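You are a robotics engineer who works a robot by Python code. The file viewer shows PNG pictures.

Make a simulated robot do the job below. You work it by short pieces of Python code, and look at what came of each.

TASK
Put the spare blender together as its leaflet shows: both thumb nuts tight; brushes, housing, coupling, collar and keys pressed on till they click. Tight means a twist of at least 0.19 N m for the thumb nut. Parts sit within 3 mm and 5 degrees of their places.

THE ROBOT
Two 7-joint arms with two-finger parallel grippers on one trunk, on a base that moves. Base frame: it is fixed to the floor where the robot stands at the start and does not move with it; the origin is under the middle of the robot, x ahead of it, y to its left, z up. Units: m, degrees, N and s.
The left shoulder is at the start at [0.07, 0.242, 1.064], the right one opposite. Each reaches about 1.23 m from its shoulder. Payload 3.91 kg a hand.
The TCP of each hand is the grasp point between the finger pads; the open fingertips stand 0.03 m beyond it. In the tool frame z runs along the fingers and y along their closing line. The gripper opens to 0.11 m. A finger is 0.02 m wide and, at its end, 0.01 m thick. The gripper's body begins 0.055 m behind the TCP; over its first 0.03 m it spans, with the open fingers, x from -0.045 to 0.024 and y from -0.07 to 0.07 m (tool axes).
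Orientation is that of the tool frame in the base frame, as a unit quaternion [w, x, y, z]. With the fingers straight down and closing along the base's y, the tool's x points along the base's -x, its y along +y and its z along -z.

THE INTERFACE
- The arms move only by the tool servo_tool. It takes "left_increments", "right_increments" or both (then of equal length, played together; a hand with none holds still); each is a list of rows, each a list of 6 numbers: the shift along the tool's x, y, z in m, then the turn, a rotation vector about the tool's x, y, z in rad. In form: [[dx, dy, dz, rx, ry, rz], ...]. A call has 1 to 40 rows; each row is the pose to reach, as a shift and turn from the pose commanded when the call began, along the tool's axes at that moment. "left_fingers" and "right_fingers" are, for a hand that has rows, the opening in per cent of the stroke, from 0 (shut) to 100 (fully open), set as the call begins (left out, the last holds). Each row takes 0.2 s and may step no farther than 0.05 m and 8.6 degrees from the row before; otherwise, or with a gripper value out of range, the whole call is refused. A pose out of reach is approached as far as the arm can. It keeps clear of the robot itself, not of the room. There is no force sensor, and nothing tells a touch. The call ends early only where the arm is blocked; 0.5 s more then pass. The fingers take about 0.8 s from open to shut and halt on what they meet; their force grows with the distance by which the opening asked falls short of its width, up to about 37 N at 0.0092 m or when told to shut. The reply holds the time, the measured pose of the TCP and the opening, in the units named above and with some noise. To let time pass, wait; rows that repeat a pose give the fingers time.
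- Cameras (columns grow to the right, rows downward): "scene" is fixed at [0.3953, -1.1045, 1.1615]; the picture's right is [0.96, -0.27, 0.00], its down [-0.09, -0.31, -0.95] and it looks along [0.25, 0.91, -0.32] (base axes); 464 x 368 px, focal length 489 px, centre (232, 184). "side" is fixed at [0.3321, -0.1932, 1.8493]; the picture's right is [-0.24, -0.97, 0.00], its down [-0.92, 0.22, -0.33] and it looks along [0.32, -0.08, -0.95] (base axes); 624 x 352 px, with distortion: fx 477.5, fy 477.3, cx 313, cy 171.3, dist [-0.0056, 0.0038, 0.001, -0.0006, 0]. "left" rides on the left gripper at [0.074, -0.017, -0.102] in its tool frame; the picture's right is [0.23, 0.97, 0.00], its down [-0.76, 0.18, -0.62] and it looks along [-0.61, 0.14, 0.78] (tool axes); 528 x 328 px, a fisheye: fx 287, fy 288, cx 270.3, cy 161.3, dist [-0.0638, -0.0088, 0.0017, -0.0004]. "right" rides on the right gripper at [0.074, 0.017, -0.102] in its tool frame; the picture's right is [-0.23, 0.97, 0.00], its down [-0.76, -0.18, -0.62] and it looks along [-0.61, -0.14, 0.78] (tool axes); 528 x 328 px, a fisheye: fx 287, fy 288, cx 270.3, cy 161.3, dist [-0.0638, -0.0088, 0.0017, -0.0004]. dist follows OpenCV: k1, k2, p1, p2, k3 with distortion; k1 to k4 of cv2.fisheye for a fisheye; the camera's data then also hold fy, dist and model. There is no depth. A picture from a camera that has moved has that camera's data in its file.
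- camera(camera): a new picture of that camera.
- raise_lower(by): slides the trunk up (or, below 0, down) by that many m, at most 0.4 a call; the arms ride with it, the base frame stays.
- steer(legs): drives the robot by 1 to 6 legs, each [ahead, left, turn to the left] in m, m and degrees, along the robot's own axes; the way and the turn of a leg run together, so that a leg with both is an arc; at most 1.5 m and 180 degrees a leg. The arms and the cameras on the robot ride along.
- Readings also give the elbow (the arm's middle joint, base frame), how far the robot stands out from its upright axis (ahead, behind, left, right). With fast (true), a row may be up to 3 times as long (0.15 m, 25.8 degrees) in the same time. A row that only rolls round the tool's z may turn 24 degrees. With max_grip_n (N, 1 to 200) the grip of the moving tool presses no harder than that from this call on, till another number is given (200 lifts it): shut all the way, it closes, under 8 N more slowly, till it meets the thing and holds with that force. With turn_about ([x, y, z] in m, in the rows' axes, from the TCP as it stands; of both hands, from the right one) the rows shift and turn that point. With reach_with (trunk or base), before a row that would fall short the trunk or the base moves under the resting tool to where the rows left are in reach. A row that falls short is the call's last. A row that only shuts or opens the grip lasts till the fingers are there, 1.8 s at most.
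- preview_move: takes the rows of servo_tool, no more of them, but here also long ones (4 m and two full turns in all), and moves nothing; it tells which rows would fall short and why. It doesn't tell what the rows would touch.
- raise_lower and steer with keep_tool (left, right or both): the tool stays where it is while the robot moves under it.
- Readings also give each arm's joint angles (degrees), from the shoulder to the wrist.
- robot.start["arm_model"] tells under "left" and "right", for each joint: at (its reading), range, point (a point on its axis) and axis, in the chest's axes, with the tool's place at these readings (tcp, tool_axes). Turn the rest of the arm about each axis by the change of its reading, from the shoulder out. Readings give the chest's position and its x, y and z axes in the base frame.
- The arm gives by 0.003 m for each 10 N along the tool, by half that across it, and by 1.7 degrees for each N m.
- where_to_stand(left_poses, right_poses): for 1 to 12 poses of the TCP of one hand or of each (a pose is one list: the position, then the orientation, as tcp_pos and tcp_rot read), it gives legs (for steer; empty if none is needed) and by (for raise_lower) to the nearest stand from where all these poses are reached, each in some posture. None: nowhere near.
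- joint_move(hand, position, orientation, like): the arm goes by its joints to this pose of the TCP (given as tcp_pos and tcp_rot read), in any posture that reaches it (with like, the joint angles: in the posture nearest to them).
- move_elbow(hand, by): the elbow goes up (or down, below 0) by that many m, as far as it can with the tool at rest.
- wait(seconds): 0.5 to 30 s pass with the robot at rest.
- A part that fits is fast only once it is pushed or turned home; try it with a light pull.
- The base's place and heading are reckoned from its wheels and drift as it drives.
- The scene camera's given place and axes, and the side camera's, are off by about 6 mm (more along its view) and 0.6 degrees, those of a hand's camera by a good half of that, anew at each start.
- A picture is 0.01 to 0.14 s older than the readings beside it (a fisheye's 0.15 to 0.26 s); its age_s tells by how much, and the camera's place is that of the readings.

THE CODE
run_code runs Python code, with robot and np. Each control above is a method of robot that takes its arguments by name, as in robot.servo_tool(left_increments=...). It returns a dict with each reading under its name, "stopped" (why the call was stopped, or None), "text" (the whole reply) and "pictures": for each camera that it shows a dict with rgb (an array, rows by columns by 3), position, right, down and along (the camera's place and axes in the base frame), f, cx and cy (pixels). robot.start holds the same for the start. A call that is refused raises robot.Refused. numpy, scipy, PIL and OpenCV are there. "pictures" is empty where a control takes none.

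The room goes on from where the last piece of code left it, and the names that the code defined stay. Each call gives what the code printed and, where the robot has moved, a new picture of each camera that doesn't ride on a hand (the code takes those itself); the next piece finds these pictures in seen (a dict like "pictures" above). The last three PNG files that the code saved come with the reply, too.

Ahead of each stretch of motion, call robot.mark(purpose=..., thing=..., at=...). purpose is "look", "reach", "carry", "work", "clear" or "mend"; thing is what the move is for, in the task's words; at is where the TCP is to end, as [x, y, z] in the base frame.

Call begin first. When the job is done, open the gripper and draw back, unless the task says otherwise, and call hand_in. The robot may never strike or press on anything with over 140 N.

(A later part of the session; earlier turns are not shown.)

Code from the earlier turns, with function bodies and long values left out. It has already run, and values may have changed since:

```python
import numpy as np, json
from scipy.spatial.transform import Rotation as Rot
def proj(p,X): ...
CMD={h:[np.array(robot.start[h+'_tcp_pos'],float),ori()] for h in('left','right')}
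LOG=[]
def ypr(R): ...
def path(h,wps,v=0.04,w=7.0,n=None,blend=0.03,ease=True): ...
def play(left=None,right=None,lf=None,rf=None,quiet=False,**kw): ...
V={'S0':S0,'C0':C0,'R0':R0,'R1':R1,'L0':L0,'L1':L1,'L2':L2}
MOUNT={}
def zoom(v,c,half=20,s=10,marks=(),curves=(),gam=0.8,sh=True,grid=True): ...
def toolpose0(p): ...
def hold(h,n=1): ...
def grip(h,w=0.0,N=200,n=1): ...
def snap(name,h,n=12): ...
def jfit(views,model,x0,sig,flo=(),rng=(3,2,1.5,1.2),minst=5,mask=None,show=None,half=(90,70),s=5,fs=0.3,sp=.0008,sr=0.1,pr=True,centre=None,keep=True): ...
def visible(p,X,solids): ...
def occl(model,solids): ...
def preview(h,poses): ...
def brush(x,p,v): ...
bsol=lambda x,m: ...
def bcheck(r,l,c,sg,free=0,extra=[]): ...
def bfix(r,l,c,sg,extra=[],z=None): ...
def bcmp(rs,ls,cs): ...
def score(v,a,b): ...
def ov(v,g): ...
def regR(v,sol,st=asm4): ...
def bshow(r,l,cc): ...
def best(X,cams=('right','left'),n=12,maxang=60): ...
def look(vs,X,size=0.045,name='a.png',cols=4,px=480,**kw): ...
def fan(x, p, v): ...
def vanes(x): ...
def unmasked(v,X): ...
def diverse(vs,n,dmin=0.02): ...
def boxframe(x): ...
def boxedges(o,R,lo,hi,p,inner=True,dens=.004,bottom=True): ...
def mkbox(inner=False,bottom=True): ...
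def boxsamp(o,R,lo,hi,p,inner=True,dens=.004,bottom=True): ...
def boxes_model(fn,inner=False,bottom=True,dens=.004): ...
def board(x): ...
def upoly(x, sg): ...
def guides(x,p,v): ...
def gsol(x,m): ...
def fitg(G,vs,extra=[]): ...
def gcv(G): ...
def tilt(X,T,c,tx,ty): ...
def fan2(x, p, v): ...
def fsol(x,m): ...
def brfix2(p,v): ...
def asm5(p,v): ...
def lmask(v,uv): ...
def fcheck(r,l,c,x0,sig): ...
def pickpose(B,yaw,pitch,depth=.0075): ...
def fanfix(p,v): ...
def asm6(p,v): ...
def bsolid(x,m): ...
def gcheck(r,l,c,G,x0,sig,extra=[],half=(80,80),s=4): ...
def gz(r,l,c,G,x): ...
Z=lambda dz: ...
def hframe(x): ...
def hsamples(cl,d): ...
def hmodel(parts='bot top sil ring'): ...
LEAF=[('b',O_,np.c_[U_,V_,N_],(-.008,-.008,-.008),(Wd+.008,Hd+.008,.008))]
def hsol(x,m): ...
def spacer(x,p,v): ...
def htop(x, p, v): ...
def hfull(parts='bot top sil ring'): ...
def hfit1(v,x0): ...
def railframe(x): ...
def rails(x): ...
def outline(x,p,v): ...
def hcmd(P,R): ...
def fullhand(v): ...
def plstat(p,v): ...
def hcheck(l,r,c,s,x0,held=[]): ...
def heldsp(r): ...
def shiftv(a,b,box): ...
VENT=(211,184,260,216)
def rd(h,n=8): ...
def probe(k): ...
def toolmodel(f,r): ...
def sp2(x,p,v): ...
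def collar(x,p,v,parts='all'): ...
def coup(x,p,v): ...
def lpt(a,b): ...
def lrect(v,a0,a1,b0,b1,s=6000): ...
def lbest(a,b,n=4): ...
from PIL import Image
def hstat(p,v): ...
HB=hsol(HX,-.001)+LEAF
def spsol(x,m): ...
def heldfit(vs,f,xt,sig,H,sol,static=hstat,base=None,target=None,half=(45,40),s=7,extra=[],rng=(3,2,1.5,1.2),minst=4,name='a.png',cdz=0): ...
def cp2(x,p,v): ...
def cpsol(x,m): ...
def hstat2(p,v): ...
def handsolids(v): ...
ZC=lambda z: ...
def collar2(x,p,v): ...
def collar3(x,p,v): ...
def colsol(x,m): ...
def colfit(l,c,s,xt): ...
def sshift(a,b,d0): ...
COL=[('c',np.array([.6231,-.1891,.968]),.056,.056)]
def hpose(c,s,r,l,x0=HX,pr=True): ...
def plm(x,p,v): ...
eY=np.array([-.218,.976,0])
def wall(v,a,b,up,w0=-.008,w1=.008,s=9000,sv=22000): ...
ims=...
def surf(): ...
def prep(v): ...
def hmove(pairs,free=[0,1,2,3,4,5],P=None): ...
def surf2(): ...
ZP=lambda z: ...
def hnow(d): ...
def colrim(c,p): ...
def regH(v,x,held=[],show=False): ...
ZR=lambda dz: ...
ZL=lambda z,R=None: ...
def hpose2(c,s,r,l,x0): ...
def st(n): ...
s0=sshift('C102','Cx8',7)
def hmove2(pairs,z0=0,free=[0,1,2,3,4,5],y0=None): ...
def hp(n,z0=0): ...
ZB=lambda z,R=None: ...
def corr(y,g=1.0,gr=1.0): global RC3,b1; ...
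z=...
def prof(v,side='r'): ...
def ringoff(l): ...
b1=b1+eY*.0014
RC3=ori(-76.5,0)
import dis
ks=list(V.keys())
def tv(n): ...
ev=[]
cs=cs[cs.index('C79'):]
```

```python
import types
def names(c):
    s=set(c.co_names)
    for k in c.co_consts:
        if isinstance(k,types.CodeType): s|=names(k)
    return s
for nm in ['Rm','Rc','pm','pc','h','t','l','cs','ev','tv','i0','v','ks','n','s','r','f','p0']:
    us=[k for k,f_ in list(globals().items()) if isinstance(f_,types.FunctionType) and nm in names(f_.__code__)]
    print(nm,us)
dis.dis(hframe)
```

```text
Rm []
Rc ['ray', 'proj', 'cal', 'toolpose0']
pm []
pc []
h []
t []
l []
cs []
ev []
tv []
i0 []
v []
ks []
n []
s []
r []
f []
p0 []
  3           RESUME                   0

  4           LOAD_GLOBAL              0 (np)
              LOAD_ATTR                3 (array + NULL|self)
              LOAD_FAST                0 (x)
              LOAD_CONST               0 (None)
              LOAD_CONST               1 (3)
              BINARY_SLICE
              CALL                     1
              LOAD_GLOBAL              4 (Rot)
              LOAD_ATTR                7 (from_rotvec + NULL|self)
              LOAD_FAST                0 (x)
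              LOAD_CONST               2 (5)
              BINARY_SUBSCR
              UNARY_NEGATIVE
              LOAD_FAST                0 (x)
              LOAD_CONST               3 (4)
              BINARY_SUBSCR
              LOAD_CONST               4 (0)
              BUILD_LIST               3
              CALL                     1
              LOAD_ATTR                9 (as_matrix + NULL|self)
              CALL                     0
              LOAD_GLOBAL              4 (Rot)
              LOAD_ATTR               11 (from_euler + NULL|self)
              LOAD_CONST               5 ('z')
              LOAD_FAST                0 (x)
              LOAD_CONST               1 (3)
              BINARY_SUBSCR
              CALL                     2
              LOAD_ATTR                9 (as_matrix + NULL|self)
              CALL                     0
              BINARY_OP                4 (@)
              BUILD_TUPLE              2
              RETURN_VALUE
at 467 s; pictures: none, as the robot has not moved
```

```python
dis.dis(proj); dis.dis(toolpose0)
```

```text
LOAD_CONST               7 (0)
              BUILD_TUPLE              2
              BINARY_SUBSCR
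              LOAD_FAST                5 (c)
              LOAD_CONST               0 (None)
              LOAD_CONST               0 (None)
              BUILD_SLICE              2
              LOAD_CONST               1 (1)
              BUILD_TUPLE              2
              BINARY_SUBSCR
              CALL                     2
              STORE_FAST               6 (r)
              LOAD_GLOBAL              2 (np)
              LOAD_ATTR               19 (arctan2 + NULL|self)
              LOAD_FAST_LOAD_FAST    101 (r, c)
              LOAD_CONST               0 (None)
              LOAD_CONST               0 (None)
              BUILD_SLICE              2
              LOAD_CONST               8 (2)
              BUILD_TUPLE              2
              BINARY_SUBSCR
              CALL                     2
              STORE_FAST               7 (th)

 20           LOAD_FAST                7 (th)
              LOAD_CONST               1 (1)
              LOAD_FAST                3 (d)
              LOAD_CONST               7 (0)
              BINARY_SUBSCR
              LOAD_FAST                7 (th)
              LOAD_CONST               8 (2)
              BINARY_OP                8 (**)
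              BINARY_OP                5 (*)
              BINARY_OP                0 (+)
              LOAD_FAST                3 (d)
              LOAD_CONST               1 (1)
              BINARY_SUBSCR
              LOAD_FAST                7 (th)
              LOAD_CONST               9 (4)
              BINARY_OP                8 (**)
              BINARY_OP                5 (*)
              BINARY_OP                0 (+)
              LOAD_FAST                3 (d)
              LOAD_CONST               8 (2)
              BINARY_SUBSCR
              LOAD_FAST                7 (th)
              LOAD_CONST              10 (6)
              BINARY_OP                8 (**)
              BINARY_OP                5 (*)
              BINARY_OP                0 (+)
              LOAD_FAST                3 (d)
              LOAD_CONST               3 (3)
              BINARY_SUBSCR
              LOAD_FAST                7 (th)
              LOAD_CONST              11 (8)
              BINARY_OP                8 (**)
              BINARY_OP                5 (*)
              BINARY_OP                0 (+)
              BINARY_OP                5 (*)
              STORE_FAST               8 (td)

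 21           LOAD_FAST                8 (td)
              LOAD_GLOBAL              2 (np)
              LOAD_ATTR               21 (maximum + NULL|self)
              LOAD_FAST                6 (r)
              LOAD_CONST              12 (1e-12)
              CALL                     2
              BINARY_OP               11 (/)
              STORE_FAST               9 (s)

 22           LOAD_GLOBAL              2 (np)
              LOAD_ATTR               22 (c_)
              LOAD_FAST                2 (K)
              LOAD_CONST              13 ((0, 0))
              BINARY_SUBSCR
              LOAD_FAST                5 (c)
              LOAD_CONST               0 (None)
              LOAD_CONST               0 (None)
              BUILD_SLICE              2
              LOAD_CONST               7 (0)
              BUILD_TUPLE              2
              BINARY_SUBSCR
              BINARY_OP                5 (*)
              LOAD_FAST                9 (s)
              BINARY_OP                5 (*)
              LOAD_FAST                2 (K)
              LOAD_CONST              14 ((0, 2))
              BINARY_SUBSCR
              BINARY_OP                0 (+)
              LOAD_FAST                2 (K)
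              LOAD_CONST              15 ((1, 1))
              BINARY_SUBSCR
              LOAD_FAST                5 (c)
              LOAD_CONST               0 (None)
              LOAD_CONST               0 (None)
              BUILD_SLICE              2
              LOAD_CONST               1 (1)
              BUILD_TUPLE              2
              BINARY_SUBSCR
              BINARY_OP                5 (*)
              LOAD_FAST                9 (s)
              BINARY_OP                5 (*)
              LOAD_FAST                2 (K)
              LOAD_CONST              16 ((1, 2))
              BINARY_SUBSCR
              BINARY_OP                0 (+)
              BUILD_TUPLE              2
              BINARY_SUBSCR
              STORE_FAST              10 (uv)
              JUMP_FORWARD            98 (to L2)

 24   L1:     LOAD_GLOBAL             24 (cv2)
              LOAD_ATTR               27 (projectPoints + NULL|self)
              LOAD_FAST                5 (c)
              LOAD_ATTR               11 (reshape + NULL|self)
              LOAD_CONST               2 (-1)
              LOAD_CONST               1 (1)
              LOAD_CONST               3 (3)
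              CALL                     3
              LOAD_GLOBAL              2 (np)
              LOAD_ATTR               29 (zeros + NULL|self)
              LOAD_CONST               3 (3)
              CALL                     1
              LOAD_GLOBAL              2 (np)
              LOAD_ATTR               29 (zeros + NULL|self)
              LOAD_CONST               3 (3)
              CALL                     1
              LOAD_FAST_LOAD_FAST     35 (K, d)
              CALL                     5
              LOAD_CONST               7 (0)
              BINARY_SUBSCR
              LOAD_ATTR               11 (reshape + NULL|self)
              LOAD_CONST               2 (-1)
              LOAD_CONST               8 (2)
              CALL                     2
              STORE_FAST              10 (uv)

 25   L2:     LOAD_FAST                4 (one)
              TO_BOOL
              POP_JUMP_IF_FALSE        5 (to L3)
              LOAD_FAST               10 (uv)
              LOAD_CONST               7 (0)
              BINARY_SUBSCR
              RETURN_VALUE
      L3:     LOAD_FAST               10 (uv)
              RETURN_VALUE
  4           RESUME                   0

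  5           LOAD_GLOBAL              1 (isinstance + NULL)
              LOAD_FAST                0 (p)
              LOAD_GLOBAL              2 (str)
              CALL                     2
              TO_BOOL
              POP_JUMP_IF_FALSE        9 (to L1)
              LOAD_GLOBAL              4 (V)
              LOAD_FAST                0 (p)
              BINARY_SUBSCR
              STORE_FAST               0 (p)

  6   L1:     LOAD_CONST               1 ('_tp')
              LOAD_FAST                0 (p)
              CONTAINS_OP              1
              POP_JUMP_IF_FALSE       52 (to L2)

  7           LOAD_GLOBAL              6 (MOUNT)
              LOAD_FAST                0 (p)
              LOAD_CONST               2 ('cam')
              BINARY_SUBSCR
              BINARY_SUBSCR
              UNPACK_SEQUENCE          2
              STORE_FAST_STORE_FAST   18 (Rm, tm)
              LOAD_GLOBAL              9 (Rc + NULL)
              LOAD_FAST                0 (p)
              CALL                     1
              LOAD_FAST                1 (Rm)
              LOAD_ATTR               10 (T)
              BINARY_OP                4 (@)
              STORE_FAST_LOAD_FAST    48 (R, p)
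              LOAD_CONST               3 ('position')
              BINARY_SUBSCR
              LOAD_FAST_LOAD_FAST     50 (R, tm)
              BINARY_OP                4 (@)
              BINARY_OP               10 (-)
              LOAD_FAST                3 (R)
              BUILD_TUPLE              2
              LOAD_FAST                0 (p)
              LOAD_CONST               1 ('_tp')
              STORE_SUBSCR

  8   L2:     LOAD_FAST                0 (p)
              LOAD_CONST               1 ('_tp')
              BINARY_SUBSCR
              RETURN_VALUE
at 467 s; pictures: none, as the robot has not moved
```

```python
def Rc(p):
    if isinstance(p,str): p=V[p]
    return np.c_[p['right'],p['down'],p['along']]
for n_ in ['L117','R133','Lz7']:
    p_=V[n_]
    if '_tp' in p_:
        print(np.abs(Rc(p_)@MOUNT[p_['cam']][0].T-p_['_tp'][1]).max())
print(hmove([('C102','CC_f')],[0,1,5]))
def hist(ns):
    for n in ns:
        try: s=np.round(shiftv('C102',n,VENT),2)
        except Exception: s=None
        print(n,s,hmove([('C102',n)],[0,1,2,5]))
hist(cs[cs.index('C84'):])
```

```text
7.903560964406253e-05
3.407011153009655e-05
3.530983764665763e-05
(array([ 0.12, -0.56,  0.  ,  0.  ,  0.  , -0.42]), 0.0617)
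C84 [ 0.05 -1.71] (array([-0.59, -0.96,  3.5 ,  0.  ,  0.  ,  0.13]), 0.2571)
C85 [ -4.74 -68.44] (array([ -8.57, -11.49,   6.95,   0.  ,   0.  ,   1.66]), 0.3897)
C86 [ 0.07 -1.18] (array([-0.27, -0.68,  2.48,  0.  ,  0.  ,  0.05]), 0.2621)
C87 [ 0.25 -0.88] (array([-0.01, -0.82,  2.05,  0.  ,  0.  , -0.  ]), 0.2585)
C88 [ 0.05 -0.07] (array([-0.19, -0.32,  0.19,  0.  ,  0.  ,  0.06]), 0.2493)
C89 [ 0.07 -2.58] (array([-0.16, -0.39,  4.99,  0.  ,  0.  ,  0.07]), 0.2649)
C90 None (array([-23.41, -61.72,  17.83,   0.  ,   0.  ,  -9.99]), 0.3927)
Cp0 [ 0.13 -1.29] (array([-0.2 , -0.69,  2.61,  0.  ,  0.  ,  0.07]), 0.2641)
Cp1 [ 0.17 -0.63] (array([-0.22, -0.98,  1.55,  0.  ,  0.  ,  0.01]), 0.2613)
Cp2 [ 0.22 -0.53] (array([-0.17, -0.94,  1.41,  0.  ,  0.  ,  0.03]), 0.2612)
Cp3 [ 0.18 -0.41] (array([-0.16, -0.98,  1.17,  0.  ,  0.  , -0.02]), 0.2601)
Cp4 [-0.02 -0.06] (array([-0.08, -0.11,  0.11,  0.  ,  0.  ,  0.  ]), 0.2595)
Cp5 [-0.01 -0.04] (array([-0.03, -0.03,  0.05,  0.  ,  0.  ,  0.  ]), 0.2514)
Cp6 [-0.02 -0.04] (array([-0.06, -0.08,  0.08,  0.  ,  0.  ,  0.  ]), 0.2508)
Cp7 [-0.01 -0.03] (array([-0.12, -0.22,  0.12,  0.  ,  0.  , -0.01]), 0.2491)
C91 [-0.01 -0.03] (array([-0.11, -0.19,  0.11,  0.  ,  0.  , -0.01]), 0.2493)
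C92 [-0.02 -0.06] (array([-0.1 , -0.13,  0.1 ,  0.  ,  0.  ,  0.02]), 0.2534)
C93 [-0.02 -0.05] (array([-0.04, -0.04,  0.11,  0.  ,  0.  ,  0.01]), 0.0695)
C94 [-0.02 -0.05] (array([-0.01,  0.01,  0.09,  0.  ,  0.  ,  0.  ]), 0.061)
C95 [-0.01 -0.07] (array([0.04, 0.09, 0.04, 0.  , 0.  , 0.  ]), 0.1534)
C96 [-0.02 -0.09] (array([0.04, 0.09, 0.05, 0.  , 0.  , 0.  ]), 0.1539)
C97 [-0.01 -0.06] (array([-0.04, -0.04,  0.11,  0.  ,  0.  ,  0.  ]), 0.0651)
C98 [-0.02 -0.04] (array([-0.02, -0.01,  0.09,  0.  ,  0.  ,  0.  ]), 0.068)
Cq0 [-0.02 -0.05] (array([-0.02, -0.  ,  0.09,  0.  ,  0.  ,  0.  ]), 0.0685)
Cq1 [-0.02 -0.04] (array([-0.04, -0.04,  0.1 ,  0.  ,  0.  ,  0.  ]), 0.0714)
Cq2 [-0.02 -0.05] (array([0.  , 0.02, 0.08, 0.  , 0.  , 0.  ]), 0.0632)
Cq3 [-0.01 -0.05] (array([ 0.01,  0.02,  0.08,  0.  ,  0.  , -0.  ]), 0.0608)
C99 [-0.01 -0.05] (array([-0.  ,  0.02,  0.08,  0.  ,  0.  ,  0.01]), 0.0743)
C100 [-0.01  0.01] (array([ 0.02,  0.06, -0.04,  0.  ,  0.  ,  0.01]), 0.0821)
C101 [-0. -0.] (array([-0.05, -0.05,  0.04,  0.  ,  0.  ,  0.02]), 0.0764)
C102 [-0. -0.] (array([0., 0., 0., 0., 0., 0.]), 0.0)
C103 [0.12 0.09] (array([ 0.06, -0.43,  0.03,  0.  ,  0.  , -0.07]), 0.0735)
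Cr0 [0.11 0.09] (array([ 0.1 , -0.38, -0.  ,  0.  ,  0.  , -0.08]), 0.0896)
Cr1 [-0.04 -0.03] (array([ 0.02,  0.07,  0.06,  0.  ,  0.  , -0.04]), 0.0658)
Cr2 [-0.05 -0.03] (array([ 0.02,  0.04,  0.06,  0.  ,  0.  , -0.05]), 0.0698)
Cr3 [-0.03 -0.04] (array([ 0.02,  0.03,  0.06,  0.  ,  0.  , -0.05]), 0.069)
Cr4 [-0.3   0.24] (array([-0.55, -0.46, -0.13,  0.  ,  0.  , -0.22]), 0.0741)
Cr5 [-0.74  0.17] (array([-0.56,  0.14,  0.05,  0.  ,  0.  , -0.81]), 0.0817)
Cr6 [-0.68  0.34] (array([-0.49, -0.42,  0.09,  0.  ,  0.  , -1.  ]), 0.0665)
Cs0 [-0.65  0.36] (array([-0.34, -0.26, -0.05,  0.  ,  0.  , -1.02]), 0.094)
Cs1 [-0.82 -0.04] (array([-0.29,  1.02,  0.01,  0.  ,  0.  , -0.82]), 0.067)
Cs2 [-0.81  0.16] (array([-0.26,  0.83, -0.17,  0.  ,  0.  , -0.87]), 0.0646)
Ct0 [-0.81  0.18] (array([-0.21,  0.91, -0.23,  0.  ,  0.  , -0.87]), 0.0895)
Ct1 [-0.82  0.18] (array([-0.21,  0.93, -0.22,  0.  ,  0.  , -0.86]), 0.0817)
Cu0 [-0.78  0.16] (array([-0.19,  0.96, -0.24,  0.  ,  0.  , -0.86]), 0.0664)
Cu1 [-0.78  0.16] (array([-0.2 ,  0.94, -0.23,  0.  ,  0.  , -0.87]), 0.0631)
Cv [-0.59 -1.63] (array([ 0.1 ,  0.54,  3.37,  0.  ,  0.  , -0.9 ]), 0.0769)
Cu2 [-0.81  0.18] (array([-0.27,  0.84, -0.18,  0.  ,  0.  , -0.85]), 0.0634)
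Cu3 [-0.68  0.26] (array([-0.49, -0.1 ,  0.05,  0.  ,  0.  , -0.9 ]), 0.0629)
Cu4 None (array([-0.75,  1.07,  1.55,  0.  ,  0.  ,  0.12]), 0.345)
Cw0 [-0.36 -1.24] (array([-0.27,  0.09,  2.4 ,  0.  ,  0.  , -0.36]), 0.0984)
Cw1 [-0.49 -0.27] (array([-0.65, -0.17,  0.84,  0.  ,  0.  , -0.4 ]), 0.0909)
Cw2 [-0.5  -0.19] (array([-0.65, -0.02,  0.57,  0.  ,  0.  , -0.36]), 0.0906)
Cw3 [-0.54  0.24] (array([-0.61,  0.06, -0.15,  0.  ,  0.  , -0.43]), 0.0912)
Cw4 [-0.54  0.22] (array([-0.64,  0.  , -0.12,  0.  ,  0.  , -0.43]), 0.0901)
Cx0 [-0.5   0.24] (array([-0.63, -0.4 ,  0.13,  0.  ,  0.  , -0.5 ]), 0.0863)
Cx1 [-0.51  0.18] (array([-0.49, -0.13,  0.1 ,  0.  ,  0.  , -0.51]), 0.0814)
Cx2 [-0.31 -0.03] (array([ 0.2 ,  0.39,  0.09,  0.  ,  0.  , -0.53]), 0.077)
Cx3 [-0.2  -0.07] (array([ 0.52,  0.5 ,  0.07,  0.  ,  0.  , -0.49]), 0.0867)
Cx4 [-0.19  0.05] (array([ 0.33, -0.07,  0.15,  0.  ,  0.  , -0.59]), 0.0914)
Cx5 [-0.25  0.27] (array([-0.03, -0.76,  0.14,  0.  ,  0.  , -0.71]), 0.091)
Cx6 [-0.24  0.26] (array([-0.06, -0.79,  0.15,  0.  ,  0.  , -0.7 ]), 0.0906)
Cx7 [-0.24  0.27] (array([ 0.15, -0.43, -0.08,  0.  ,  0.  , -0.71]), 0.0766)
Cx8 [-0.23  0.27] (array([ 0.18, -0.39, -0.11,  0.  ,  0.  , -0.71]), 0.0773)
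Cy0 [-0.2   0.23] (array([ 0.39, -0.35, -0.07,  0.  ,  0.  , -0.76]), 0.1104)
Cy1 [-0.4  -0.58] (array([ 0.27,  0.23,  1.38,  0.  ,  0.  , -0.78]), 0.0701)
Cy2 [-0.23 -0.41] (array([ 0.37, -0.25,  1.15,  0.  ,  0.  , -0.76]), 0.0965)
Cy3 [-0.19 -0.98] (array([ 0.8 ,  0.35,  2.05,  0.  ,  0.  , -0.81]), 0.1144)
Cz0 [ -0.03 -11.44] (array([0.81, 1.98, 0.65, 0.  , 0.  , 0.18]), 0.3421)
Cz1 [-0.41 -1.77] (array([ 0.57,  1.52,  3.25,  0.  ,  0.  , -0.46]), 0.0935)
Cz2 [ 0.1  -0.49] (array([0.12, 0.15, 1.16, 0.  , 0.  , 0.11]), 0.0773)
Cz3 [ 0.21 -0.58] (array([0.4 , 0.16, 1.33, 0.  , 0.  , 0.1 ]), 0.0838)
Cz4 [ 0.04 -0.56] (array([0.14, 0.51, 1.05, 0.  , 0.  , 0.18]), 0.0499)
Cz5 [ 0.01 -0.44] (array([0.19, 0.58, 0.77, 0.  , 0.  , 0.14]), 0.0737)
Cz6 [-0.06 -0.05] (array([-0.42, -0.01,  0.02,  0.  ,  0.  ,  0.28]), 0.0467)
Cz7 [-0.06 -0.03] (array([-0.27,  0.24, -0.11,  0.  ,  0.  ,  0.26]), 0.06)
Cz8 [-0.05 -0.05] (array([-0.31,  0.16, -0.08,  0.  ,  0.  ,  0.27]), 0.0696)
Cz9 [0.3  0.08] (array([ 0.06, -0.61,  0.07,  0.  ,  0.  ,  0.14]), 0.0959)
Cz10 [0.3  0.06] (array([ 0.13, -0.5 ,  0.02,  0.  ,  0.  ,  0.17]), 0.0651)
Cz11 [ 0.25 -0.77] (array([0.36, 0.12, 1.53, 0.  , 0.  , 0.19]), 0.066)
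Cz12 None (array([  0.18, -15.28,   2.93,   0.  ,   0.  ,  -2.56]), 0.3765)
Cz13 [-0.01 -7.38] (array([-0.03,  1.61, -4.17,  0.  ,  0.  ,  0.69]), 0.3387)
Cz14 [-0.43 -0.63] (array([-0.45,  0.33,  1.3 ,  0.  ,  0.  , -0.21]), 0.0646)
Cz15 [-0.34 -0.43] (array([-0.14,  0.21,  1.13,  0.  ,  0.  , -0.35]), 0.0726)
Cz16 [-0.33 -0.49] (array([-0.29,  0.  ,  1.3 ,  0.  ,  0.  , -0.33]), 0.0619)
Cz17 [-0.36 -0.51] (array([-0.21,  0.14,  1.21,  0.  ,  0.  , -0.33]), 0.064)
Cz18 [-0.33  0.  ] (array([-0.09,  0.29,  0.03,  0.  ,  0.  , -0.3 ]), 0.0562)
Cz19 [-0.19  0.01] (array([-0.03, -0.  ,  0.1 ,  0.  ,  0.  , -0.29]), 0.0506)
Cz20 [-0.19  0.03] (array([-0.01,  0.03,  0.07,  0.  ,  0.  , -0.3 ]), 0.0514)
CC_a [-0.19  0.02] (array([-0.  ,  0.04,  0.07,  0.  ,  0.  , -0.29]), 0.0514)
CC_b [-0.19  0.02] (array([ 0.03,  0.05,  0.06,  0.  ,  0.  , -0.31]), 0.0546)
CC_c [-0.22 -0.01] (array([-0.01, -0.  ,  0.1 ,  0.  ,  0.  , -0.3 ]), 0.0533)
CC_d [-0.19  0.02] (array([-0.07, -0.08,  0.15,  0.  ,  0.  , -0.28]), 0.0476)
CC_e [-0.05  0.21] (array([ 0.09, -0.61,  0.  ,  0.  ,  0.  , -0.42]), 0.0934)
CC_f [-0.05  0.22] (array([ 0.05, -0.69,  0.06,  0.  ,  0.  , -0.42]), 0.0615)
at 467 s; pictures: none, as the robot has not moved
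```

```python
robot.mark(purpose='work',thing='housing',at=[b1[0],b1[1],0.965])
pxy=np.array([b1[0],b1[1],0])-0.0006*np.array(eY)
ZD=lambda z:(pxy+[0,0,z],RC3)
rows=path('left',[ZD(.950)],n=1)
play(left=rows+hold('left',4) if isinstance(rows,list) else rows,lf=0.0,max_grip_n=1) if False else None
print(type(rows),len(rows),type(hold('left',2)))
dis.dis(grip)
```

```text
<class 'list'> 1 <class 'list'>
  5           RESUME                   0

  6           LOAD_GLOBAL              1 (play + NULL)
              LOAD_CONST               5 (())
              BUILD_MAP                0
              LOAD_FAST                0 (h)
              LOAD_GLOBAL              3 (hold + NULL)
              LOAD_FAST_LOAD_FAST      3 (h, n)
              CALL                     2
              LOAD_FAST                0 (h)
              LOAD_CONST               1 ('left')
              COMPARE_OP              88 (bool(==))
              POP_JUMP_IF_FALSE        2 (to L1)
              LOAD_CONST               2 ('lf')
              JUMP_FORWARD             1 (to L2)
      L1:     LOAD_CONST               3 ('rf')
      L2:     LOAD_FAST                1 (w)
              BUILD_MAP                2
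              DICT_MERGE               1
              LOAD_CONST               4 ('max_grip_n')
              LOAD_FAST                2 (N)
              BUILD_MAP                1
              DICT_MERGE               1
              CALL_FUNCTION_EX         1
              RETURN_VALUE
at 467 s; pictures: none, as the robot has not moved
```

```python
play(left=path('left',[ZD(.950)],n=1)+[ZD(.950)]*3,lf=0.0,max_grip_n=1)
def vent(n):
    snap(n,'scene'); s=shiftv('C102',n,VENT); print('   ',n,np.round(s,2)); return s
s0=vent('D0')
z=.950
for N in [1,1.5,2,3,4,5.5]:
    z+=0.0035
    play(left=path('left',[ZD(z)],n=3,ease=False)+[ZD(z)],max_grip_n=N)
    s=vent('D_%g'%N)
    if s[1]<s0[1]-0.6: print('lifted at',N); break
```

```text
Traceback (most recent call last):
  File "code262", line 1, in <module>
    play(left=path('left',[ZD(.950)],n=1)+[ZD(.950)]*3,lf=0.0,max_grip_n=1)
    ~~~~^^^^^^^^^^^^^^^^^^^^^^^^^^^^^^^^^^^^^^^^^^^^^^^^^^^^^^^^^^^^^^^^^^^
  File "code6", line 54, in play
    a[h+'_increments']=rows(h,v[i:i+40])
                       ~~~~^^^^^^^^^^^^^
TypeError: 'list' object is not callable
at 467 s; pictures: none, as the robot has not moved
```

```python
for ins in dis.get_instructions(play):
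    if ins.opname.startswith(('LOAD_GLOBAL','LOAD_CONST','STORE_','LOAD_ATTR','LOAD_FAST')): print(ins.positions.lineno,ins.opname[:10],ins.argrepr,end=' | ')
print()
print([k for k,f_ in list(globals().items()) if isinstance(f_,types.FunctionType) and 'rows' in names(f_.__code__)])
# names used as globals by helpers that are not callable / were touched
allg=set()
for k,f_ in list(globals().items()):
    if isinstance(f_,types.FunctionType) and f_.__globals__ is globals(): allg|={n for n in names(f_.__code__) if n in globals()}
print([ (n,type(globals()[n]).__name__) for n in sorted(allg) if not callable(globals()[n])])
```

```text
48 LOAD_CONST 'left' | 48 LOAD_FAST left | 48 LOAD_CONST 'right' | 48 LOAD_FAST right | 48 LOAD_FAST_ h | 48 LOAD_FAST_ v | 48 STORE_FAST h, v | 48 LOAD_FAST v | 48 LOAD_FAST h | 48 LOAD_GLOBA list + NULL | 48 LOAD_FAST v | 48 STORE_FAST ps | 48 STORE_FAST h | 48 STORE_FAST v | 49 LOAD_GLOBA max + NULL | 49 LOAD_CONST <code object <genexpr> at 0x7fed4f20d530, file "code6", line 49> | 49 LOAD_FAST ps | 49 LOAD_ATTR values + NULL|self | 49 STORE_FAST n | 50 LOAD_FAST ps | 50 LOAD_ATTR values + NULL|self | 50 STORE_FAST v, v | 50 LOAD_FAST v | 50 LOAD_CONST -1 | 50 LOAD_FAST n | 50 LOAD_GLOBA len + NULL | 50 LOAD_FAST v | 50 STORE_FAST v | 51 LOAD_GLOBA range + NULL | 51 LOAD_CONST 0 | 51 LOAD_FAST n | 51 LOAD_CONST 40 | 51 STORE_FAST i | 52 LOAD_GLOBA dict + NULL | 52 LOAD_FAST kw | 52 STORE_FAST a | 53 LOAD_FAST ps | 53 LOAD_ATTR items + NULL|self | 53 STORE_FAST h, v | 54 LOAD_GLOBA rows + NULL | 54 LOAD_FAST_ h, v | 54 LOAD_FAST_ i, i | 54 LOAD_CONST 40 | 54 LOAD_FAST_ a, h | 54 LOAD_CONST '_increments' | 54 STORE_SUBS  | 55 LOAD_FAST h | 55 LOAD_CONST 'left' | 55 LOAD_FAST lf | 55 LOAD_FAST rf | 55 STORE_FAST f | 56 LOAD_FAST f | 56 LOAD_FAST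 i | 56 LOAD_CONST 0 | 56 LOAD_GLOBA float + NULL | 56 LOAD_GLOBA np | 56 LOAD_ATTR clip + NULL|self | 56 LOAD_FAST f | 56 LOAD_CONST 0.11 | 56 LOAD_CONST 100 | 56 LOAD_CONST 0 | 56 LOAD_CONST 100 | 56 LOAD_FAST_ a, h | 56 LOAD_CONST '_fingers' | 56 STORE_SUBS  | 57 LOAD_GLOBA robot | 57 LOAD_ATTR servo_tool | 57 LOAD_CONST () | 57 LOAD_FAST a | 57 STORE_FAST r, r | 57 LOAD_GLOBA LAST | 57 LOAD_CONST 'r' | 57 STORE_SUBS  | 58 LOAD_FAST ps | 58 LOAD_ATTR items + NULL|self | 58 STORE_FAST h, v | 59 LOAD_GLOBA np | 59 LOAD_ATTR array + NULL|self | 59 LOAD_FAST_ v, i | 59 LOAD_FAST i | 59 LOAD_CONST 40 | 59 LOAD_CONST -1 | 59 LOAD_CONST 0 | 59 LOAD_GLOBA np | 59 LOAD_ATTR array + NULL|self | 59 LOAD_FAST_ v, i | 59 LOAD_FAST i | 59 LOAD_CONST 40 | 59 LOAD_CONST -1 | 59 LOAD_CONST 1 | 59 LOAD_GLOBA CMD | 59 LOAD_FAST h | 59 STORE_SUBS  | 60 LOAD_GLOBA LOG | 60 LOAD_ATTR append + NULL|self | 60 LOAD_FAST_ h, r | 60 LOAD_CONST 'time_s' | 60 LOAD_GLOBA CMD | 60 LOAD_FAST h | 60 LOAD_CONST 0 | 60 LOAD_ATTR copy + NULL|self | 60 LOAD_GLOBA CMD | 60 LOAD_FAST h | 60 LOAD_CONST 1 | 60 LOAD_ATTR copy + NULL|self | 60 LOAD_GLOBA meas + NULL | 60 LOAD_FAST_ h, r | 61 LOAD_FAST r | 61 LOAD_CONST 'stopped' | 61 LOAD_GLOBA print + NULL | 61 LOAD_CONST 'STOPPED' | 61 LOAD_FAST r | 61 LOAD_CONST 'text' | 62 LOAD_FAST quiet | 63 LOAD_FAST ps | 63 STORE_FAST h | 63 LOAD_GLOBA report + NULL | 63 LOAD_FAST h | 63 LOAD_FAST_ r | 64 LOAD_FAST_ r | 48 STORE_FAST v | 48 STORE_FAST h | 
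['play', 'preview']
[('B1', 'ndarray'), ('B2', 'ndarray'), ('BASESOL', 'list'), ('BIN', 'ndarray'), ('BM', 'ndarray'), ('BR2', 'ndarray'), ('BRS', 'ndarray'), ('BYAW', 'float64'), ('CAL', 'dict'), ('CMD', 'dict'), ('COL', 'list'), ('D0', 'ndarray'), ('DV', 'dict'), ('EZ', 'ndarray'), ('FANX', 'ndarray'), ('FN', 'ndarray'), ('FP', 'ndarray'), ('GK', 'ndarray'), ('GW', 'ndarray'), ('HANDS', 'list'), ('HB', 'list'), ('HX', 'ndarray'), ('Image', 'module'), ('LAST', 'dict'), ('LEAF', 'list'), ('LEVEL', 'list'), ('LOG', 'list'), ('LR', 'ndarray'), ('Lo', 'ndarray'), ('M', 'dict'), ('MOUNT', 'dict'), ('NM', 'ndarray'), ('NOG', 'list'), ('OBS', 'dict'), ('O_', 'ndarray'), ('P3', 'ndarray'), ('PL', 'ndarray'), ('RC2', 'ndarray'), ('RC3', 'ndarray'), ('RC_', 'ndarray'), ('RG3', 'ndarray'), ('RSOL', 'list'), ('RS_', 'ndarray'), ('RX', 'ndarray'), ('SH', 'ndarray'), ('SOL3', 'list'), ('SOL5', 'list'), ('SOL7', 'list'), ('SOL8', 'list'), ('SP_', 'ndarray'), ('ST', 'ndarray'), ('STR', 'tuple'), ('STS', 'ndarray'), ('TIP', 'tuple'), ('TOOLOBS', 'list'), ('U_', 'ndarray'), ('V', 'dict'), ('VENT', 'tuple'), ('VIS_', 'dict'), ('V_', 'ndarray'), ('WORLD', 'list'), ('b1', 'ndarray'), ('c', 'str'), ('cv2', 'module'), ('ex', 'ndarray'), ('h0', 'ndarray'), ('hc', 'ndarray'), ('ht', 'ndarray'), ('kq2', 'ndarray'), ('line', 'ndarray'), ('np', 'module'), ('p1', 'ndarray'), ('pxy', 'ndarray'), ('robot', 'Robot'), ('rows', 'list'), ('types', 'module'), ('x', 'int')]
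at 467 s; pictures: none, as the robot has not moved
```

```python
def rows(h,poses):
    p0_,R0_=CMD[h]
    return [[float(a) for a in np.r_[R0_.T@(np.array(p)-p0_),Rot.from_matrix(R0_.T@np.array(R)).as_rotvec()]] for p,R in poses]
print(rows('left',[ZD(.950),ZD(.9535)]))
robot.mark(purpose='work',thing='housing',at=[b1[0],b1[1],0.965])
play(left=path('left',[ZD(.950)],n=1)+[ZD(.950)]*3,lf=0.0,max_grip_n=1)
def vent(n):
    snap(n,'scene'); s=shiftv('C102',n,VENT); print('   ',n,np.round(s,2)); return s
s0=vent('D0')
z=.950
for N in [1,1.5,2,3,4,5.5]:
    z+=0.0035
    play(left=path('left',[ZD(z)],n=3,ease=False)+[ZD(z)],max_grip_n=N)
    s=vent('D_%g'%N)
    if s[1]<s0[1]-0.6: print('lifted at',N); break
```

```text
[[0.0023998179159089622, 3.807847794395847e-05, 0.0, 0.0, 0.0, 0.0], [0.0023998179159089622, 3.807847794395847e-05, -0.0035000000000000586, 0.0, 0.0, 0.0]]
left t=467.6 pos [ 0.6231 -0.1886  0.9484] err mm [-1.5  0.5 -1.6] ypr [-76.19   0.18   0.14] rerr [-0.14 -0.18  0.31] w 0.1049 q [99.1, 11.7, -90.9, 104.7, 98.2, -88.4, 16.6] 
    D0 [-0.04  0.22]
left t=468.6 pos [ 0.6237 -0.1868  0.9518] err mm [-0.9  2.3 -1.7] ypr [-76.19   0.18   0.14] rerr [-0.14 -0.18  0.31] w 0.1049 q [99.2, 11.9, -90.7, 104.7, 98.4, -88.6, 16.5] 
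    D_1 [-0.05  0.21]
left t=469.5 pos [ 0.6232 -0.1879  0.9551] err mm [-1.4  1.2 -1.9] ypr [-76.19   0.18   0.14] rerr [-0.14 -0.18  0.31] w 0.1049 q [99.3, 11.8, -90.6, 104.6, 98.6, -88.7, 16.4] 
    D_1.5 [-0.08  0.18]
left t=470.7 pos [ 0.6237 -0.1887  0.9588] err mm [-0.9  0.4 -1.7] ypr [-76.19   0.18   0.14] rerr [-0.14 -0.18  0.31] w 0.1049 q [99.5, 11.8, -90.3, 104.5, 98.8, -89.0, 16.5] 
    D_2 [-0.09  0.17]
left t=471.9 pos [ 0.623  -0.1885  0.9608] err mm [-1.6  0.6 -3.2] ypr [-76.19   0.18   0.14] rerr [-0.14 -0.18  0.31] w 0.1049 q [99.7, 11.8, -90.1, 104.5, 99.0, -89.2, 16.4] 
    D_3 [-0.08  0.17]
left t=472.9 pos [ 0.6231 -0.1886  0.9647] err mm [-1.5  0.5 -2.8] ypr [-76.19   0.18   0.14] rerr [-0.14 -0.18  0.31] w 0.1049 q [99.8, 11.8, -89.9, 104.4, 99.2, -89.4, 16.4] 
    D_4 [-0.09  0.17]
left t=474.1 pos [ 0.6224 -0.1893  0.9693] err mm [-2.2 -0.2 -1.7] ypr [-76.19   0.18   0.14] rerr [-0.14 -0.18  0.31] w 0.1049 q [100.8, 11.8, -90.2, 104.2, 100.1, -89.1, 16.2] 
    D_5.5 [-0.08  0.16]
at 474 s; pictures: scene, side
```

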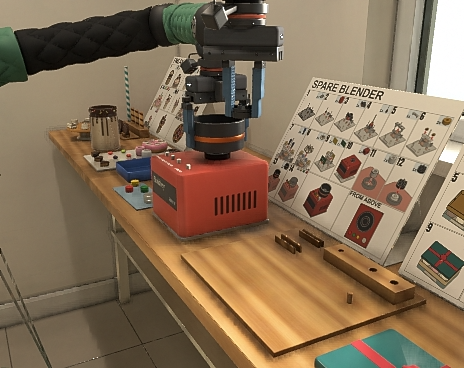

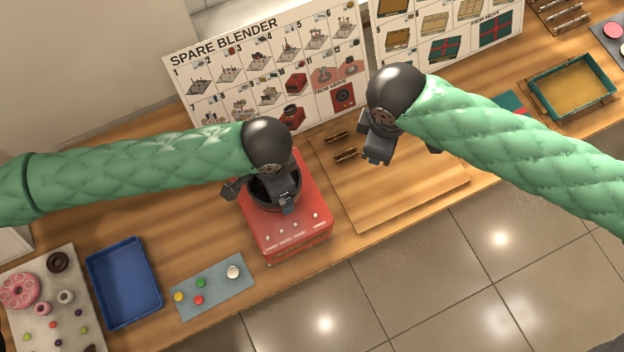

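```python
ims=[Image.fromarray(V[n]['rgb'][95:185,175:265]).resize((450,450),Image.BICUBIC) for n in ['CC_c','D0','D_1','D_1.5','D_2','D_3','D_4','D_5.5']]
W_=Image.new('RGB',(1800,900))
for i,im in enumerate(ims): W_.paste(im,((i%4)*450,(i//4)*450))
W_.save('seq.png')
BAND=(200,140,238,166)
for n in ['CC_c','CC_d','CC_e','CC_f','D0','D_1','D_1.5','D_2','D_3','D_4','D_5.5']:
    try: print(n,np.round(shiftv('CC_c',n,(203,143,232,158)),2))
    except Exception as e: print(n,'x')
```

```text
Traceback (most recent call last):
  File "code265", line 1, in <module>
    ims=[Image.fromarray(V[n]['rgb'][95:185,175:265]).resize((450,450),Image.BICUBIC) for n in ['CC_c','D0','D_1','D_1.5','D_2','D_3','D_4','D_5.5']]
         ~~~~~~~~~~~~~~~^^^^^^^^^^^^^^^^^^^^^^^^^^^^^
TypeError: Cannot handle this data type: (1, 1, 3), <f4
at 474 s; pictures: none, as the robot has not moved
```

```python
def u8(n):
    a=V[n]['rgb']; 
    return np.clip(a*(255 if a.max()<=1.5 else 1),0,255).astype(np.uint8)
def strip(ns,box,size=450,nc=4,fn='seq.png'):
    hh=int(size*(box[3]-box[1])/(box[2]-box[0]))
    ims=[Image.fromarray(u8(n)[box[1]:box[3],box[0]:box[2]]).resize((size,hh),Image.BICUBIC) for n in ns]
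    out=Image.new('RGB',(size*min(nc,len(ns)),hh*((len(ns)+nc-1)//nc)))
    for i,im in enumerate(ims): out.paste(im,((i%nc)*size,(i//nc)*hh))
    out.save(fn)
strip(['CC_c','D0','D_1','D_1.5','D_2','D_3','D_4','D_5.5'],(175,95,265,185))
for n in ['CC_c','CC_d','CC_e','CC_f','D0','D_1','D_1.5','D_2','D_3','D_4','D_5.5']:
    try: print(n,np.round(shiftv('CC_c',n,(203,143,232,158)),2))
    except Exception as e: print(n,'x')
```

```text
CC_c [ 0. -0.]
CC_d [-0.04 -0.01]
CC_e [ 0.16 -0.19]
CC_f [ 0.12 -0.35]
D0 [-0.85 -0.42]
D_1 [ 0.13 -2.16]
D_1.5 x
D_2 x
D_3 x
D_4 x
D_5.5 x
at 474 s; pictures: seq.png
```

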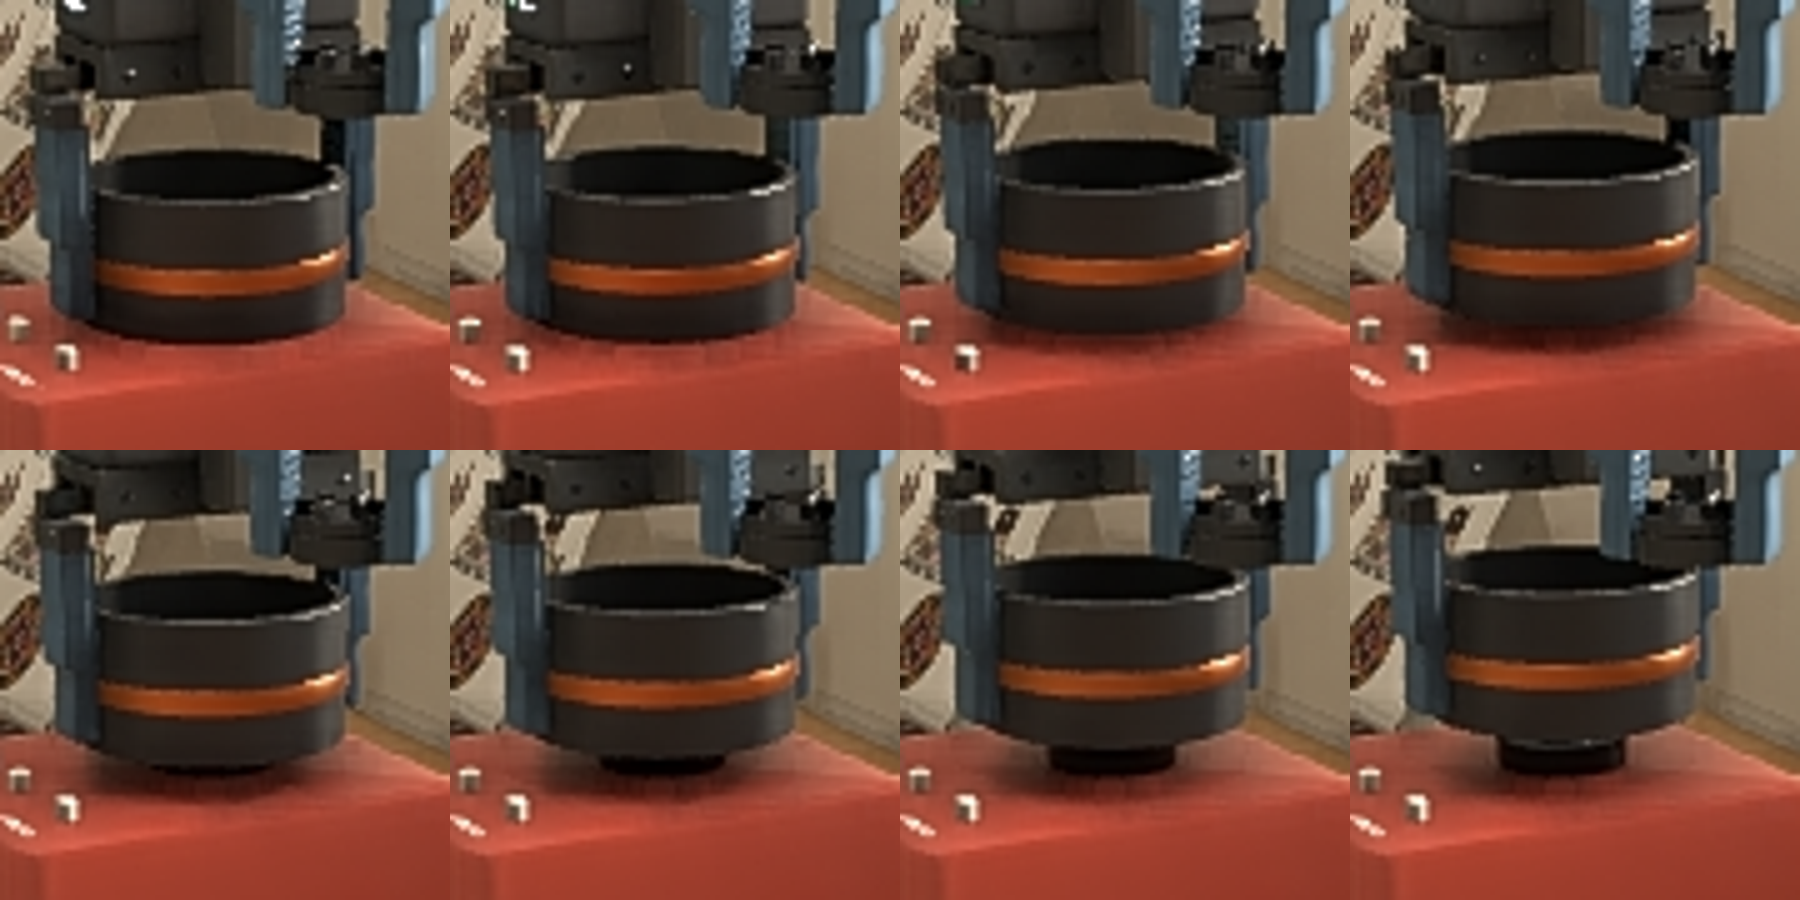

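```python
BB=(206,143,236,166)
for n in cs[cs.index('Cr1'):]+['D0','D_1']:
    try:
        a=shiftv('Cu0',n,(208,146,238,157)); b=shiftv('Cu0',n,VENT)
        print(n,'collar',np.round(a,2),'housing',np.round(b,2),'rel',np.round(a-b,2))
    except Exception as e: print(n,'x')
```

```text
Cr1 collar [ 0.02 -0.04] housing [ 0.75 -0.17] rel [-0.74  0.13]
Cr2 collar [ 0.14 -0.06] housing [ 0.76 -0.17] rel [-0.62  0.11]
Cr3 collar [ 0.05 -0.05] housing [ 0.76 -0.19] rel [-0.72  0.14]
Cr4 collar [0.38 0.1 ] housing [0.55 0.13] rel [-0.17 -0.03]
Cr5 collar [-0.34  0.04] housing [0.06 0.03] rel [-0.4  0. ]
Cr6 collar [0.47 0.1 ] housing [0.15 0.21] rel [ 0.32 -0.11]
Cs0 collar [0.59 0.09] housing [0.16 0.22] rel [ 0.43 -0.13]
Cs1 collar [ 0.03 -0.14] housing [-0.06 -0.21] rel [0.08 0.07]
Cs2 collar [-0.3   0.03] housing [ 0.01 -0.  ] rel [-0.3   0.03]
Ct0 collar [-0.16  0.02] housing [0.01 0.  ] rel [-0.17  0.02]
Ct1 collar [-0.36  0.04] housing [0.   0.02] rel [-0.37  0.02]
Cu0 collar [-0.  0.] housing [-0. -0.] rel [-0.  0.]
Cu1 collar [ 0. -0.] housing [-0.    0.02] rel [ 0.   -0.02]
Cv collar [-0.89 -1.81] housing [ 0.25 -1.75] rel [-1.14 -0.06]
Cu2 collar [-0.09 -0.01] housing [0. 0.] rel [-0.1  -0.01]
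Cu3 collar [0.33 0.06] housing [0.14 0.14] rel [ 0.19 -0.08]
Cu4 x
Cw0 collar [-0.44 -1.4 ] housing [ 0.46 -1.31] rel [-0.9  -0.08]
Cw1 collar [-0.56 -0.33] housing [ 0.35 -0.38] rel [-0.91  0.05]
Cw2 collar [-0.81 -0.21] housing [ 0.35 -0.31] rel [-1.16  0.1 ]
Cw3 collar [0.33 0.04] housing [0.31 0.11] rel [ 0.03 -0.07]
Cw4 collar [0.12 0.03] housing [0.31 0.09] rel [-0.19 -0.05]
Cx0 collar [0.4  0.02] housing [0.37 0.09] rel [ 0.03 -0.07]
Cx1 collar [0.28 0.03] housing [0.36 0.01] rel [-0.07  0.01]
Cx2 collar [ 0.13 -0.14] housing [ 0.51 -0.16] rel [-0.38  0.02]
Cx3 collar [ 0.1  -0.14] housing [ 0.62 -0.2 ] rel [-0.52  0.06]
Cx4 collar [-0.01 -0.04] housing [ 0.65 -0.1 ] rel [-0.66  0.06]
Cx5 collar [ 0.85 -0.01] housing [0.56 0.14] rel [ 0.29 -0.16]
Cx6 collar [0.3  0.06] housing [0.6  0.13] rel [-0.3  -0.07]
Cx7 collar [0.3  0.08] housing [0.56 0.14] rel [-0.26 -0.06]
Cx8 collar [0.47 0.04] housing [0.55 0.14] rel [-0.09 -0.1 ]
Cy0 collar [0.41 0.02] housing [0.65 0.12] rel [-0.25 -0.1 ]
Cy1 collar [-0.34 -0.66] housing [ 0.46 -0.65] rel [-0.79 -0.  ]
Cy2 collar [-0.76 -0.38] housing [ 0.61 -0.52] rel [-1.37  0.14]
Cy3 collar [ 0.31 -1.19] housing [ 0.6  -1.11] rel [-0.29 -0.08]
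Cz0 x
Cz1 collar [ 0.2  -2.02] housing [ 0.44 -1.89] rel [-0.24 -0.13]
Cz2 collar [-1.08 -0.43] housing [ 0.88 -0.6 ] rel [-1.97  0.17]
Cz3 collar [ 0.44 -0.62] housing [ 1.01 -0.74] rel [-0.57  0.12]
Cz4 collar [-0.2  -0.52] housing [ 0.82 -0.7 ] rel [-1.02  0.19]
Cz5 collar [ 0.22 -0.38] housing [ 0.82 -0.47] rel [-0.6   0.09]
Cz6 collar [-0.42 -0.  ] housing [ 0.78 -0.18] rel [-1.19  0.18]
Cz7 collar [ 0.   -0.03] housing [ 0.78 -0.18] rel [-0.78  0.15]
Cz8 collar [-0.34 -0.02] housing [ 0.78 -0.18] rel [-1.12  0.16]
Cz9 collar [ 0.42 -0.03] housing [ 1.12 -0.12] rel [-0.7   0.09]
Cz10 collar [ 0.46 -0.  ] housing [ 1.14 -0.11] rel [-0.67  0.11]
Cz11 collar [ 0.45 -0.76] housing [ 1.09 -0.93] rel [-0.64  0.17]
Cz12 x
Cz13 x
Cz14 collar [-0.24 -0.57] housing [ 0.42 -0.73] rel [-0.66  0.16]
Cz15 collar [-0.22 -0.46] housing [ 0.49 -0.47] rel [-0.71  0.01]
Cz16 collar [-0.2  -0.53] housing [ 0.48 -0.53] rel [-0.68  0.  ]
Cz17 collar [-0.04 -0.51] housing [ 0.51 -0.56] rel [-0.55  0.05]
Cz18 collar [ 0.22 -0.07] housing [ 0.5 -0.1] rel [-0.27  0.03]
Cz19 collar [ 0.2  -0.06] housing [ 0.61 -0.13] rel [-0.41  0.06]
Cz20 collar [ 0.08 -0.07] housing [ 0.62 -0.1 ] rel [-0.54  0.03]
CC_a collar [ 0.08 -0.08] housing [ 0.61 -0.11] rel [-0.53  0.03]
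CC_b collar [ 0.4  -0.09] housing [ 0.62 -0.12] rel [-0.21  0.03]
CC_c collar [ 0.19 -0.07] housing [ 0.61 -0.13] rel [-0.41  0.06]
CC_d collar [ 0.28 -0.09] housing [ 0.62 -0.11] rel [-0.33  0.03]
CC_e collar [ 0.95 -0.24] housing [0.77 0.07] rel [ 0.18 -0.31]
CC_f collar [ 0.08 -0.35] housing [0.75 0.07] rel [-0.67 -0.42]
D0 collar [-0.64 -0.35] housing [0.75 0.07] rel [-1.39 -0.42]
D_1 collar [ 0.36 -2.25] housing [0.74 0.07] rel [-0.38 -2.32]
at 474 s; pictures: none, as the robot has not moved
```

```python
print('HB',HB); print('LEAF',LEAF); print('COL',COL)
for l_ in LOG:
    if 325<l_[1]<350: print(l_[0][0],l_[1],np.round(l_[2],4),np.round((l_[4]-l_[2])*1e3,1),np.round(ypr(l_[5]),1))
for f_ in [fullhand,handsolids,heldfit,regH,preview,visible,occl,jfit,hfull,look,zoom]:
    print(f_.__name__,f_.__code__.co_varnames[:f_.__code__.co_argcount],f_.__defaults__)
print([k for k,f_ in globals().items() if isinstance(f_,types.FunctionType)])
```

```text
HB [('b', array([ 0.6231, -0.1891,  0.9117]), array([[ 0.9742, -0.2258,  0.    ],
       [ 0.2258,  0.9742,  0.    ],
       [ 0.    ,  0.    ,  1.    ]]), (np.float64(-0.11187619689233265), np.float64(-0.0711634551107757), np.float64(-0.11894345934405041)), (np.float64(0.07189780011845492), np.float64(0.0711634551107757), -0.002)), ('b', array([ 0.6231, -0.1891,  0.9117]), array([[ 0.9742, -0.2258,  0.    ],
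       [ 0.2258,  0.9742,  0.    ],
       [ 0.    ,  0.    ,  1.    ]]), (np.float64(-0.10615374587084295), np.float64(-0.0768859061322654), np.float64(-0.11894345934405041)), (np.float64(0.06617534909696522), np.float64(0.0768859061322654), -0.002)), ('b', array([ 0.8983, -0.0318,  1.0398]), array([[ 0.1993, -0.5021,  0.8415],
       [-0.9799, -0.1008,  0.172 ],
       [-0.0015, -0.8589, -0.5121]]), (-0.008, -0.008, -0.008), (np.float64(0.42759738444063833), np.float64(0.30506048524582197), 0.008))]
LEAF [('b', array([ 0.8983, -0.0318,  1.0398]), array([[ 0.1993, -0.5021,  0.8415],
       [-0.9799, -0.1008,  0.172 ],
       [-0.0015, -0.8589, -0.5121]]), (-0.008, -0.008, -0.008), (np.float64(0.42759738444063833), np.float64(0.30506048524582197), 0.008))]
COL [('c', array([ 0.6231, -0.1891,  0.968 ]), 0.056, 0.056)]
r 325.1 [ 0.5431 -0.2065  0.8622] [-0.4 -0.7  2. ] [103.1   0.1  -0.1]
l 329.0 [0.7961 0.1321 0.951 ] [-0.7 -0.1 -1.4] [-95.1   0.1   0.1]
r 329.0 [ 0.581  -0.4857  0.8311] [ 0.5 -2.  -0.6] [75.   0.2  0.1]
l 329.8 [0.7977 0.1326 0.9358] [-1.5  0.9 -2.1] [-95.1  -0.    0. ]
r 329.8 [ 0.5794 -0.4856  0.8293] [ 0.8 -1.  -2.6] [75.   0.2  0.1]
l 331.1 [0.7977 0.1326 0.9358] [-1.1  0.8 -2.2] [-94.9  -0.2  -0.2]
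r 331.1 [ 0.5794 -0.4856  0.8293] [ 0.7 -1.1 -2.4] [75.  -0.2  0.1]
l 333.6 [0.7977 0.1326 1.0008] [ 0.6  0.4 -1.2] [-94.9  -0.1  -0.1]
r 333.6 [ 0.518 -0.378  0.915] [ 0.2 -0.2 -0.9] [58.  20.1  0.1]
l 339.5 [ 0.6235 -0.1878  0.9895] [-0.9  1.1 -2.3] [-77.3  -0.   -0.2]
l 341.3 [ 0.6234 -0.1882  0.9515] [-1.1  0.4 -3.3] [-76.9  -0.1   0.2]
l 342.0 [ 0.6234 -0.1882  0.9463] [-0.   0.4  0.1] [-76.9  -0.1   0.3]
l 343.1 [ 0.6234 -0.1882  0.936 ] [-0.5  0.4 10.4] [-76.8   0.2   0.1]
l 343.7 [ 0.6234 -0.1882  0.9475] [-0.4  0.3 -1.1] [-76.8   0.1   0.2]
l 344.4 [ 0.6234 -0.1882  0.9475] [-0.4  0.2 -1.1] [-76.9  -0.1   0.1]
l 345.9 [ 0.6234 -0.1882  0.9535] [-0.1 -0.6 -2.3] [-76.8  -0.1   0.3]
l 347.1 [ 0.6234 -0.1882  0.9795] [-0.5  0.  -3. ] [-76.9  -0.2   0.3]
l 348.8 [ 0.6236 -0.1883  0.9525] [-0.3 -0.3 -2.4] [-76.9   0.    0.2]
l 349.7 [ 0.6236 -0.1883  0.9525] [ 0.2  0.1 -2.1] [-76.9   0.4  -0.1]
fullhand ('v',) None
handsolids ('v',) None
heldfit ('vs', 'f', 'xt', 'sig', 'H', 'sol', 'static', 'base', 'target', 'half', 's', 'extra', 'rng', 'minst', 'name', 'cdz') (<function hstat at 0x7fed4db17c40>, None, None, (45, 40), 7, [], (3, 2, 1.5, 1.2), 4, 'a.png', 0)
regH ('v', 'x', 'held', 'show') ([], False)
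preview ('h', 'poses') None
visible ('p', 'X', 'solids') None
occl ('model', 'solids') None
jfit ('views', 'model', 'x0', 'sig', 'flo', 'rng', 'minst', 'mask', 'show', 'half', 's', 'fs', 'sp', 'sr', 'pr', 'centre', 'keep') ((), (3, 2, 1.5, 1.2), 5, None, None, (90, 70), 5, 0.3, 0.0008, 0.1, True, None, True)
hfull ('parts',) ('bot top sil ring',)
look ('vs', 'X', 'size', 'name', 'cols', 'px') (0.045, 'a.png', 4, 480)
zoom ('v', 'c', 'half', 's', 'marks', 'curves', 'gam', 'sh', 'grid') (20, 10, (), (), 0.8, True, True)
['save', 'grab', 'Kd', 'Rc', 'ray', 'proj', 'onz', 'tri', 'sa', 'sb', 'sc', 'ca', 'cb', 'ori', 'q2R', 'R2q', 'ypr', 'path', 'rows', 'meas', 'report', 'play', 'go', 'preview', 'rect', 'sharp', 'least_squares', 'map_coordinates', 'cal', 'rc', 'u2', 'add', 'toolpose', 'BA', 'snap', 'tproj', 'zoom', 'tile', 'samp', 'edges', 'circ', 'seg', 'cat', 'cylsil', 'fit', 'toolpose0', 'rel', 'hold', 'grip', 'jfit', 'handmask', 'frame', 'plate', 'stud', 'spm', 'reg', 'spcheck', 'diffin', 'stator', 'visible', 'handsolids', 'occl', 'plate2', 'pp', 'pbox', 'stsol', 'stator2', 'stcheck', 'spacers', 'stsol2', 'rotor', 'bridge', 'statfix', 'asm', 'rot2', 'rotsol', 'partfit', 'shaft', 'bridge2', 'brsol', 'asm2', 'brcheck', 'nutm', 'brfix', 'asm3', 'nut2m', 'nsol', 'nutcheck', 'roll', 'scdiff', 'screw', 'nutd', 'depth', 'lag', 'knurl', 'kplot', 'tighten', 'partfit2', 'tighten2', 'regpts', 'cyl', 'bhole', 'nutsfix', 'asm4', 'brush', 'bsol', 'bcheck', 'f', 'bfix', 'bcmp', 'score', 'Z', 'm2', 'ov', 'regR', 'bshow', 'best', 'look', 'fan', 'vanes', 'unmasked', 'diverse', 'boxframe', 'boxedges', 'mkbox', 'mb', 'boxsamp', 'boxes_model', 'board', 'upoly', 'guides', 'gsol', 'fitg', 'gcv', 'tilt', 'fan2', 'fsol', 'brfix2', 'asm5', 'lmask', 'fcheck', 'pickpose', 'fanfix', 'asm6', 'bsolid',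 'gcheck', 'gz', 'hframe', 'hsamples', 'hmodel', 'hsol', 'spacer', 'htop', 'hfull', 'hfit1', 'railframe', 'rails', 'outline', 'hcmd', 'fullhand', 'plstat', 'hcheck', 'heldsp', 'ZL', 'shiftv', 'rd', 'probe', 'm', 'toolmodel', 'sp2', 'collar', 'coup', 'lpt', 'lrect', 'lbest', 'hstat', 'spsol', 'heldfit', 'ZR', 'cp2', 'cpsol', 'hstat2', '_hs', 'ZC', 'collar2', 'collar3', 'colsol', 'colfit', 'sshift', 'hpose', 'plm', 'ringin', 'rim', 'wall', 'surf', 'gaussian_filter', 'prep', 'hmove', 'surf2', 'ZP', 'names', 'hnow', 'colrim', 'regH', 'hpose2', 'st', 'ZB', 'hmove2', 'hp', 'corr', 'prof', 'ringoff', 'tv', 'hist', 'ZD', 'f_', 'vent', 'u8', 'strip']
at 474 s; pictures: none, as the robot has not moved
```

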